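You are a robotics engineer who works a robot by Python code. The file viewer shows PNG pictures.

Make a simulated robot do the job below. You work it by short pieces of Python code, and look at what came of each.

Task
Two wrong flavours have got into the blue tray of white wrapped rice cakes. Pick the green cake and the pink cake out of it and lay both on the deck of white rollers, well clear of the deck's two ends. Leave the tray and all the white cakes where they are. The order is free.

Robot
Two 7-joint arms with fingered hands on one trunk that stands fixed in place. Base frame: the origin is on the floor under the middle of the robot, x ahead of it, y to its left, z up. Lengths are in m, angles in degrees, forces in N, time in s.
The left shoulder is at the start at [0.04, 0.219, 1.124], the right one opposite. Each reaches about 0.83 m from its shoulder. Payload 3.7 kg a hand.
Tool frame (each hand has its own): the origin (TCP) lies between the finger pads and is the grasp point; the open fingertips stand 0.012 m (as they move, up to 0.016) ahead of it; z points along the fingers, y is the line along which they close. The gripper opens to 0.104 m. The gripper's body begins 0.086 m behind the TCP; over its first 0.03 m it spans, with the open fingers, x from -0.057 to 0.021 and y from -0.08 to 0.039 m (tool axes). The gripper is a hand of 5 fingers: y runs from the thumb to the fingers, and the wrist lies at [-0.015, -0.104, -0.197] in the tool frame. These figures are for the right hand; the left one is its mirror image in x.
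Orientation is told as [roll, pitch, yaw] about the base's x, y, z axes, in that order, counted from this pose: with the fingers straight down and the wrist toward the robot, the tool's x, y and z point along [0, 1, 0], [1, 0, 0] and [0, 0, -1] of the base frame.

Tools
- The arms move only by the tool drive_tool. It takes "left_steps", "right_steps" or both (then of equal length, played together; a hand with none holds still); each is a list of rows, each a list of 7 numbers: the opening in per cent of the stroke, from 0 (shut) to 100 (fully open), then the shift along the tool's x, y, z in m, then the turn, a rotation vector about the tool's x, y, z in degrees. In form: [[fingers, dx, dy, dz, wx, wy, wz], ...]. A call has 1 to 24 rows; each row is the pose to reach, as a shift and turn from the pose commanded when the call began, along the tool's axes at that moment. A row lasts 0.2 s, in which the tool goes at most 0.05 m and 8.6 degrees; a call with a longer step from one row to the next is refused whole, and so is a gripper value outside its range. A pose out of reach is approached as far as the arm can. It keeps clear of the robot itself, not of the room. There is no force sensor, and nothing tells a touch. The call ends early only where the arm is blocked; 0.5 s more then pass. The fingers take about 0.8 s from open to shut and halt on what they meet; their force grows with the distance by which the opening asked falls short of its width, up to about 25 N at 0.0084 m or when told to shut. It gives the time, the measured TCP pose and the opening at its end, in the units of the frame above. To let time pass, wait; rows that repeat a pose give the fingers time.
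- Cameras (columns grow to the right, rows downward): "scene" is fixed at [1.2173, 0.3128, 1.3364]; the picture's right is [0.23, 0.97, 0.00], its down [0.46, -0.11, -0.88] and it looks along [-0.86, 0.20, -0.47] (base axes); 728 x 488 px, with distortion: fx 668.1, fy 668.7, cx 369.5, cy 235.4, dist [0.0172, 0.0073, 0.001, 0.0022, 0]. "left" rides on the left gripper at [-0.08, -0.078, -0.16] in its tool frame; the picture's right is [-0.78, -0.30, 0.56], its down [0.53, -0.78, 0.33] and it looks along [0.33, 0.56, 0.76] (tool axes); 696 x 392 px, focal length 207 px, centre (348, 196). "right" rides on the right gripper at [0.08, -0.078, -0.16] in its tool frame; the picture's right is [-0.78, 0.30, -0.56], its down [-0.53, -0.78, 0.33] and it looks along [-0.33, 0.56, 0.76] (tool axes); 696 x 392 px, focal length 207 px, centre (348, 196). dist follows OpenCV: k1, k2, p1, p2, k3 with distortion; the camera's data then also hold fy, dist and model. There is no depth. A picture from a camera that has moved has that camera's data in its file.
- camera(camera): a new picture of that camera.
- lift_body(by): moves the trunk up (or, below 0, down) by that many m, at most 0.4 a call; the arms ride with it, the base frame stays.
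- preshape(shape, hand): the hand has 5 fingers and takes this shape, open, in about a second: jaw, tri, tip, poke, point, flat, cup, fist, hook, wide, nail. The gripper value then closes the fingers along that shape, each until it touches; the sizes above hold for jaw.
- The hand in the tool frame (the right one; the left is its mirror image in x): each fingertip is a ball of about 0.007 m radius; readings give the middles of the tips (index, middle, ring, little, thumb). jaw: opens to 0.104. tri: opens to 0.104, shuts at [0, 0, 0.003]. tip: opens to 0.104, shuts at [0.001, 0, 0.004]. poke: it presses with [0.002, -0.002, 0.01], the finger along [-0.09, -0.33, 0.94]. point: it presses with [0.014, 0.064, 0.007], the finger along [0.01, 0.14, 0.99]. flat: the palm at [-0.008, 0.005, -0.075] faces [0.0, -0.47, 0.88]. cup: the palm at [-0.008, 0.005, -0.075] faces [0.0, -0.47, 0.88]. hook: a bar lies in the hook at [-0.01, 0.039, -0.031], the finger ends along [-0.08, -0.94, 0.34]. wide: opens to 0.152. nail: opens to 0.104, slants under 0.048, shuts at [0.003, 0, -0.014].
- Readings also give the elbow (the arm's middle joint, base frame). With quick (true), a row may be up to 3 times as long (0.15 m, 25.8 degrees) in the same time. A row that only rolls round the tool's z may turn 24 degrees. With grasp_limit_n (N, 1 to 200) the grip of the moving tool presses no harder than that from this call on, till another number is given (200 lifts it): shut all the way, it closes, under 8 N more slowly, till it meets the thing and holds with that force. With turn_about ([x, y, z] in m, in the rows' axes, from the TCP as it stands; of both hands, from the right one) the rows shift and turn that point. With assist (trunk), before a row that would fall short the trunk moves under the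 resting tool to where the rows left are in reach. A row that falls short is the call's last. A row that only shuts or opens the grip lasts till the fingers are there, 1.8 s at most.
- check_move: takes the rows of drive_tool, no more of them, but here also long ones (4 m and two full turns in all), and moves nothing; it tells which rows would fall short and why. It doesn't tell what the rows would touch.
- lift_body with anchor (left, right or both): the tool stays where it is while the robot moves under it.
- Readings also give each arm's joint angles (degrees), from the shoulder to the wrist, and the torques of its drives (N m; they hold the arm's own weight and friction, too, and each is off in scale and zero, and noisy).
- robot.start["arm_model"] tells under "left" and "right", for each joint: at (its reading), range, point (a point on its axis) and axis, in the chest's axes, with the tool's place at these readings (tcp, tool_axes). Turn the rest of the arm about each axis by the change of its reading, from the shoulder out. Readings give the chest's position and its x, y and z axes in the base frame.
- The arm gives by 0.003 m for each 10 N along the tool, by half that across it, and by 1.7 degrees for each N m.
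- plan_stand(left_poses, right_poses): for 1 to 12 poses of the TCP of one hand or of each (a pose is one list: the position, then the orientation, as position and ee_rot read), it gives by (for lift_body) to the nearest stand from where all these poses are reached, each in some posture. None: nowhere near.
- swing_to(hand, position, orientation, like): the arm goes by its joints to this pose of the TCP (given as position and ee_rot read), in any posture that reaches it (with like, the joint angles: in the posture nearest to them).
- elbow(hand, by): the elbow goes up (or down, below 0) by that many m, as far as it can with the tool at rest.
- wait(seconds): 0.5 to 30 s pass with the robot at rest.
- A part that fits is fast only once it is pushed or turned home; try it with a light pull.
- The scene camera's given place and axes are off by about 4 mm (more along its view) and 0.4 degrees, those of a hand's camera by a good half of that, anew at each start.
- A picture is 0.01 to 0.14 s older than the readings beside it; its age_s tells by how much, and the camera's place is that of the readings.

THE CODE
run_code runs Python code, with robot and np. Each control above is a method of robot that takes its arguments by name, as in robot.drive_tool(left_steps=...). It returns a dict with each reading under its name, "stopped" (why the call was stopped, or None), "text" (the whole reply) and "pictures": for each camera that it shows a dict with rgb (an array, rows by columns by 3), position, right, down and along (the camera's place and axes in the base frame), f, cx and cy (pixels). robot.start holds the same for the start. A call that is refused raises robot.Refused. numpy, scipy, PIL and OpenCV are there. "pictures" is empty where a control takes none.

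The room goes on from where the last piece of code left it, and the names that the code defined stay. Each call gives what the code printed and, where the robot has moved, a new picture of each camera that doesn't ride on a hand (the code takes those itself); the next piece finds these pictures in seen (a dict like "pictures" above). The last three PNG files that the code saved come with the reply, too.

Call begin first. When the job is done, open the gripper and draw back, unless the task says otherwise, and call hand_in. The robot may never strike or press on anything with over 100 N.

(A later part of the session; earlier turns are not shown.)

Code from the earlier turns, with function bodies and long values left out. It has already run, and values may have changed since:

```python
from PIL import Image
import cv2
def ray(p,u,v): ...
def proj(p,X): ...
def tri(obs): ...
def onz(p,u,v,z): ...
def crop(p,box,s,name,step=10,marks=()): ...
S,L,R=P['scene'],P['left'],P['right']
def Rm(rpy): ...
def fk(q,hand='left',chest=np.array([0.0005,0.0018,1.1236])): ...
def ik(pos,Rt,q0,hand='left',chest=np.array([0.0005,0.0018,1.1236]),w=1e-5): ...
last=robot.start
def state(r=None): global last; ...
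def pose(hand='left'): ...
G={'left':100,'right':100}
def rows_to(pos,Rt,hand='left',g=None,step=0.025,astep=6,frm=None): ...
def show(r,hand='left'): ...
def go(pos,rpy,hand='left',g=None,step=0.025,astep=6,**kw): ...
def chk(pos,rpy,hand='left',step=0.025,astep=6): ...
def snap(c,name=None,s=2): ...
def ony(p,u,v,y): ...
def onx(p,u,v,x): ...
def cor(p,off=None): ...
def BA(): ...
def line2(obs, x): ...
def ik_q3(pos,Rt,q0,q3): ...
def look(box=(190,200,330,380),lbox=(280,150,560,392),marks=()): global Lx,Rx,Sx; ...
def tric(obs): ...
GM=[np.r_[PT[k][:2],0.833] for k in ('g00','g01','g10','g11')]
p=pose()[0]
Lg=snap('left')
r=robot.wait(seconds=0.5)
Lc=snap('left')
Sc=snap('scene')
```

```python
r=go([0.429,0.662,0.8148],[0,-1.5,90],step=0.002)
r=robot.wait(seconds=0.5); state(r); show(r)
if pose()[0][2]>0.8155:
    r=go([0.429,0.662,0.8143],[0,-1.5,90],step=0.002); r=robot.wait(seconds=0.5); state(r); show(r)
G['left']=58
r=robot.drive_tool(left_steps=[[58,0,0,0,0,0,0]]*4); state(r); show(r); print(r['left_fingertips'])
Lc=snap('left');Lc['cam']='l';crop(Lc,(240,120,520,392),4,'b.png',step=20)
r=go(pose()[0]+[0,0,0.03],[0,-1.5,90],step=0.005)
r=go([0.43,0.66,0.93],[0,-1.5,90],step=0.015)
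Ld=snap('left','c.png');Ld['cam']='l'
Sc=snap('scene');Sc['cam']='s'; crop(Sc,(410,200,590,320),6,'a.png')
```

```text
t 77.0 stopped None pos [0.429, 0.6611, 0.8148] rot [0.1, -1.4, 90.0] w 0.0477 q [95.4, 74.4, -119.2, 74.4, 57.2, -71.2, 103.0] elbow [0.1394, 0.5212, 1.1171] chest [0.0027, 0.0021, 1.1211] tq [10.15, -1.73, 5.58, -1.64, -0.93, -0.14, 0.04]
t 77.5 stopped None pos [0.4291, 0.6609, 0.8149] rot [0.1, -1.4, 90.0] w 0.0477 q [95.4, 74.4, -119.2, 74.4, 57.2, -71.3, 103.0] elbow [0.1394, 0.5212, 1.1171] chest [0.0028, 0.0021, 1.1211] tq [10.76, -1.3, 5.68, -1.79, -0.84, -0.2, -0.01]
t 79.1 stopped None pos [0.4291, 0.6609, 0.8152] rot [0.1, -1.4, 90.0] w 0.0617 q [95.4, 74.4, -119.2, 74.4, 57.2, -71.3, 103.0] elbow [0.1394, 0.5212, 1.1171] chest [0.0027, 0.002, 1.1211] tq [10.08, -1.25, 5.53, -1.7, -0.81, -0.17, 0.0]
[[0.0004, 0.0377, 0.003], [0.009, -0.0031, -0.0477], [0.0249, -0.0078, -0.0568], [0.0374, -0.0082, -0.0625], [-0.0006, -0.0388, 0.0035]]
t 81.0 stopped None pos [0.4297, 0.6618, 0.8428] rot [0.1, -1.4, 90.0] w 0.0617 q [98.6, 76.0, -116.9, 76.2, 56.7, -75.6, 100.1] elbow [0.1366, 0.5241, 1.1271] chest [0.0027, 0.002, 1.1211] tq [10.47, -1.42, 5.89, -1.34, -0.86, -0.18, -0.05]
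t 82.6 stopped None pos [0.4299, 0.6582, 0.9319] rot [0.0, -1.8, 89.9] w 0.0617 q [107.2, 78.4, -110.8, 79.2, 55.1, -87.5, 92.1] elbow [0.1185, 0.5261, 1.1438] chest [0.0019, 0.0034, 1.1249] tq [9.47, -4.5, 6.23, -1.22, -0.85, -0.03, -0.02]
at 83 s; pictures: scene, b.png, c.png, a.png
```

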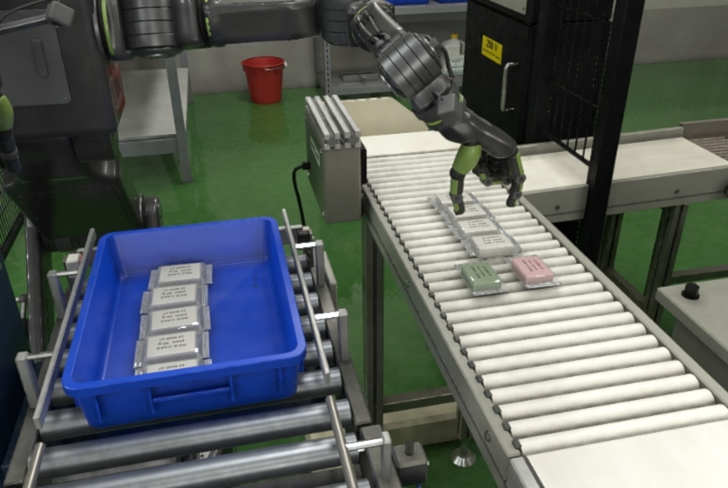

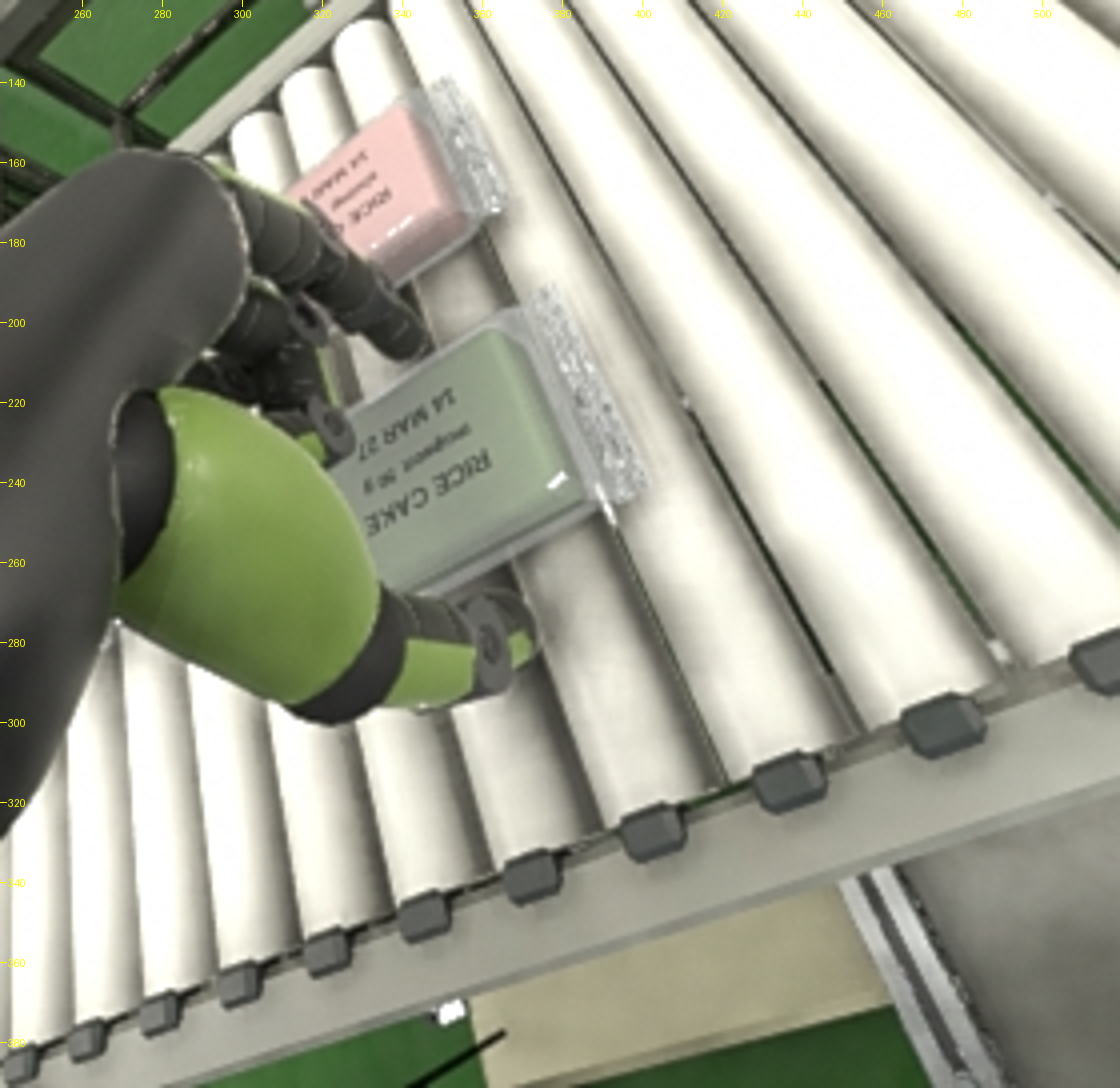

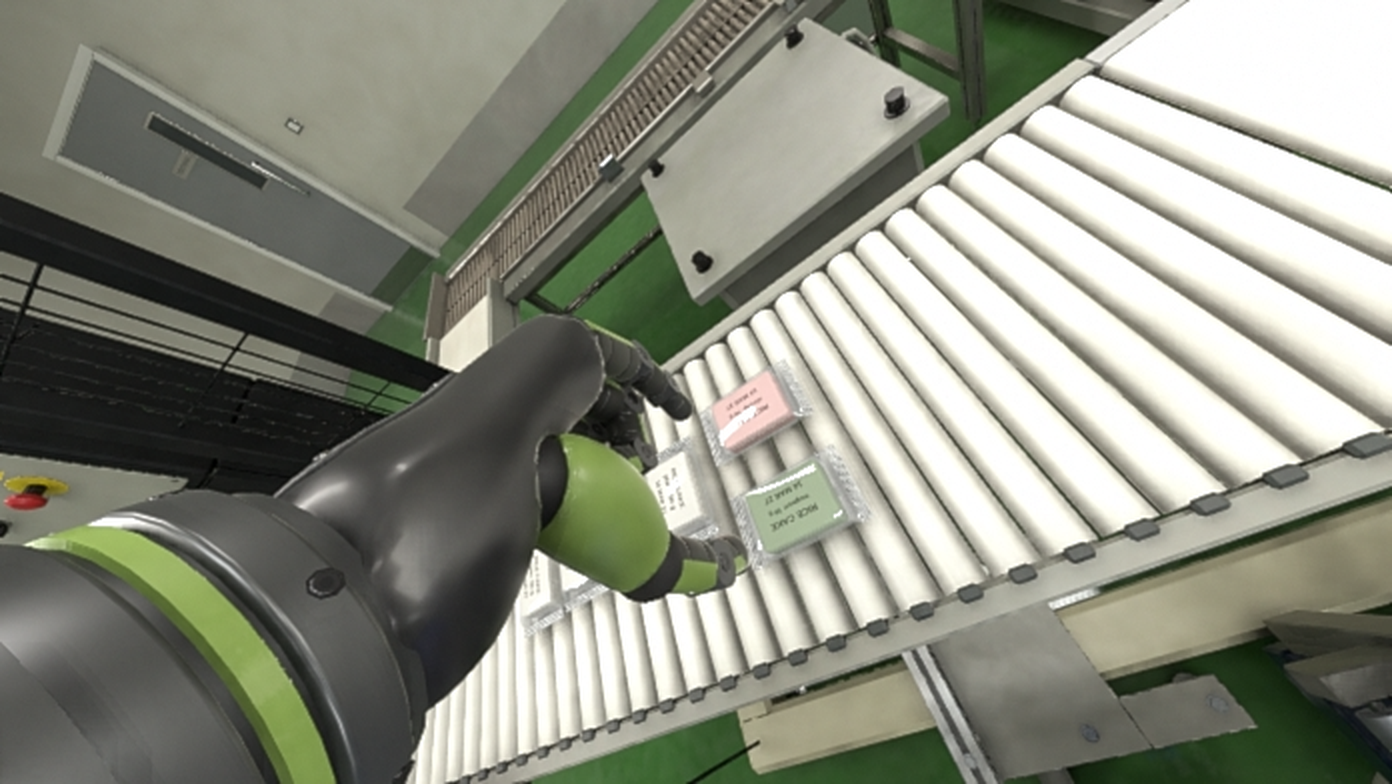

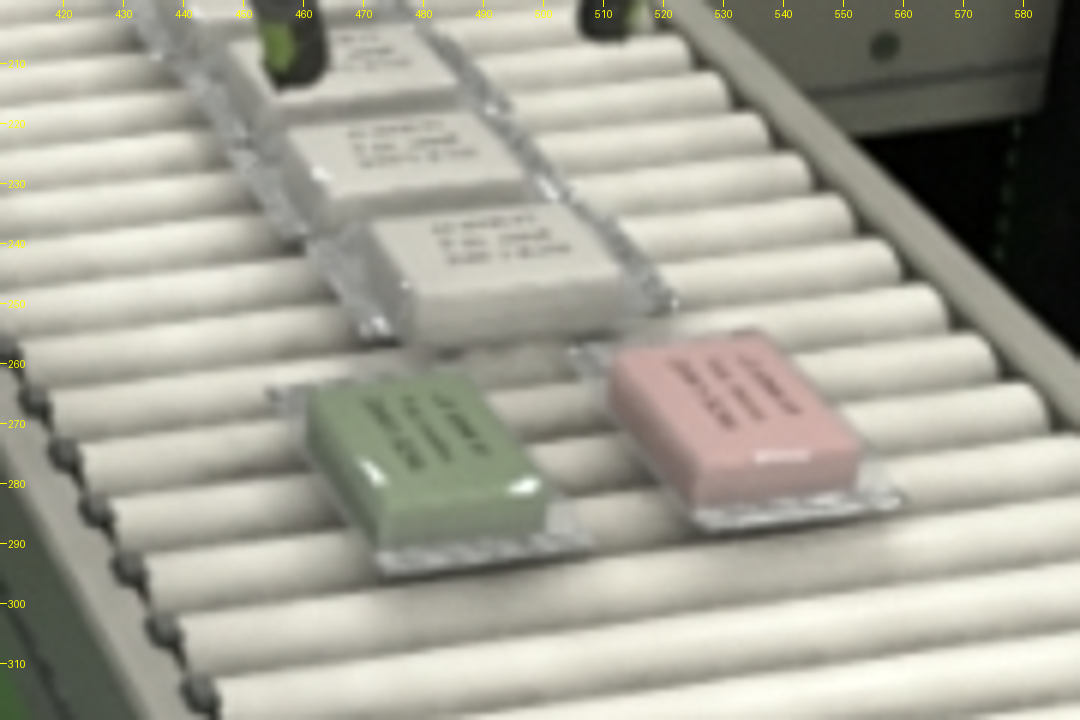

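```python
chk([0.42,0.47,1.04],[0,0,40])
r=go([0.42,0.47,1.04],[0,0,40],g=100,step=0.02)
r=robot.wait(seconds=4); state(r); show(r); print(r['right_position'])
Sf=snap('scene');Sf['cam']='s'; Rf=snap('right','b.png')
a=S['rgb'].astype(float);b=Sf['rgb'].astype(float)
d=np.clip(np.abs(cv2.GaussianBlur(a,(3,3),0)-cv2.GaussianBlur(b,(3,3),0))*3,0,255).astype(np.uint8)
Image.fromarray(np.vstack([Sf['rgb'],d])).save('a.png')
print('green',onz(cor(Sf),481,272,0.821),'pink',onz(cor(Sf),531,265.5,0.821),'deck ends',onz(cor(Sf),416,153,0.805),onz(cor(Sf),624,431,0.805))
```

```text
every row is in reach
left fingertips at the last pose, as now bent (base frame): [[0.449, 0.495, 1.036], [0.412, 0.476, 1.088], [0.399, 0.485, 1.096], [0.39, 0.494, 1.102], [0.391, 0.446, 1.037]]
t 85.3 stopped None pos [0.4209, 0.4708, 1.0412] rot [-0.2, 0.0, 40.1] w 0.0912 q [116.4, 85.6, -95.2, 113.9, 66.3, -93.3, 63.4] elbow [0.0801, 0.5345, 1.1465] chest [0.0016, 0.0029, 1.1249] tq [6.99, -4.57, 6.11, -0.85, -0.85, 0.42, 0.04]
t 89.5 stopped None pos [0.4218, 0.4706, 1.0391] rot [-0.1, 0.1, 40.2] w 0.0912 q [116.3, 85.4, -95.2, 113.8, 66.2, -93.2, 63.5] elbow [0.0807, 0.5349, 1.1443] chest [0.0017, 0.0031, 1.1249] tq [7.63, -5.05, 6.44, -1.17, -0.75, 0.34, 0.0]
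[0.4229, 0.055, 1.0209]
green [0.4297 0.6621 0.821 ] pink [0.429  0.7418 0.821 ] deck ends [-0.0975  0.7194  0.805 ] [0.7508 0.7008 0.805 ]
at 90 s; pictures: scene, b.png, a.png
```

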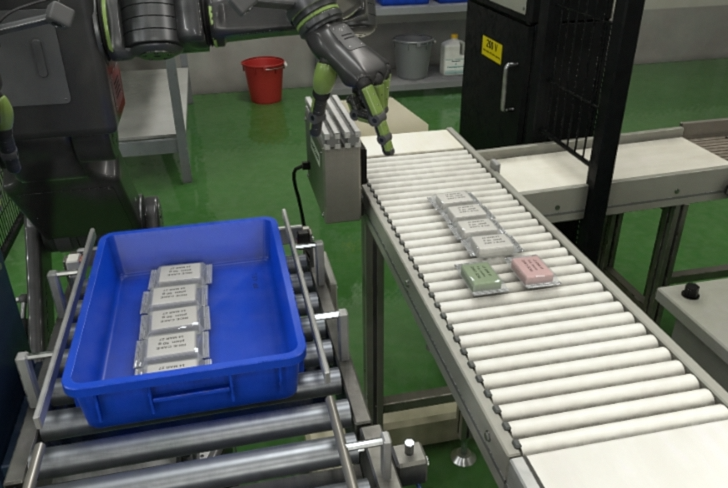

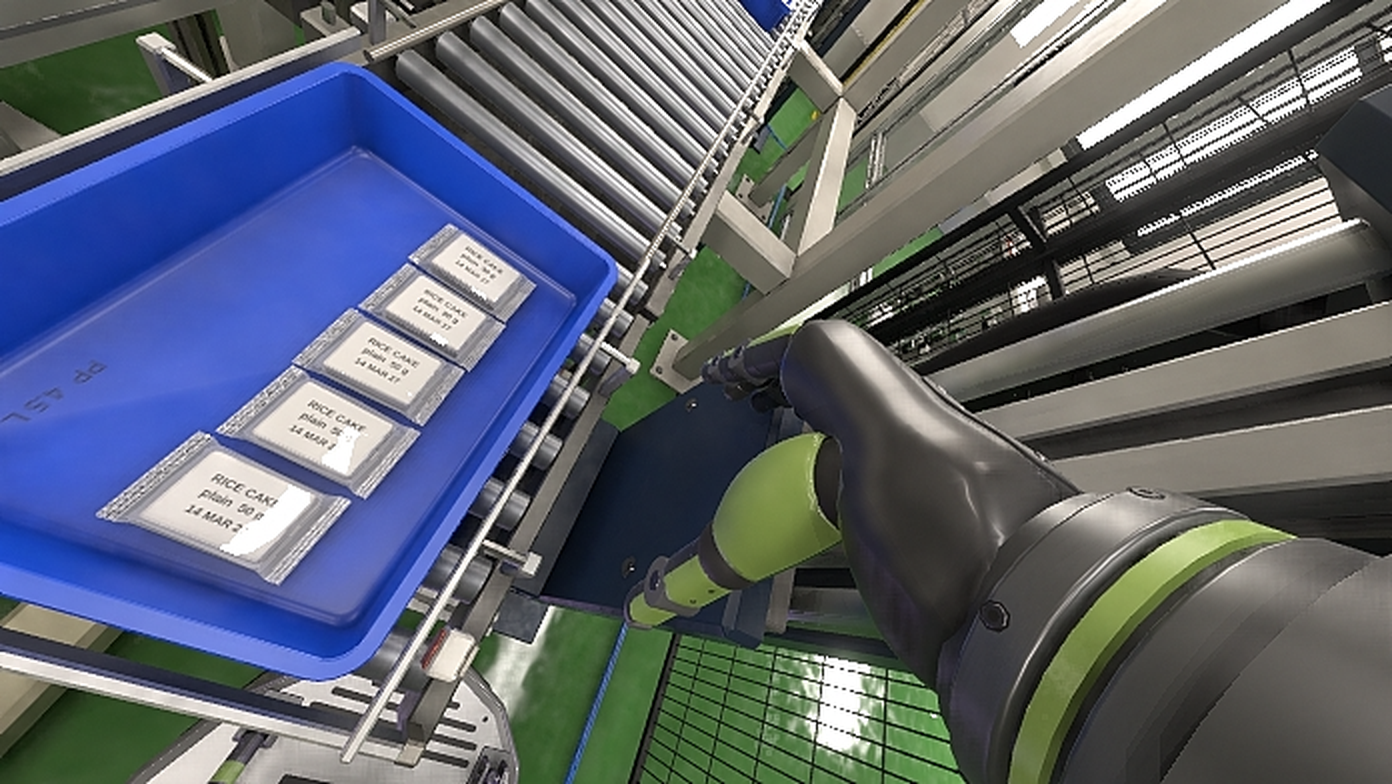

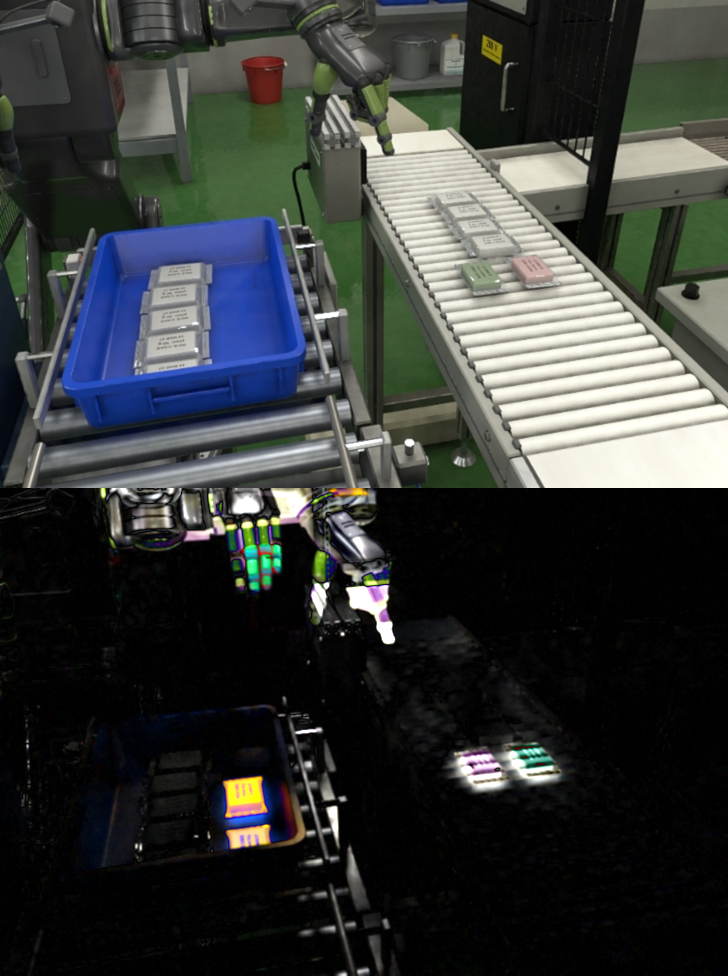

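Request:
hand_in()

```text
Handed in.
```

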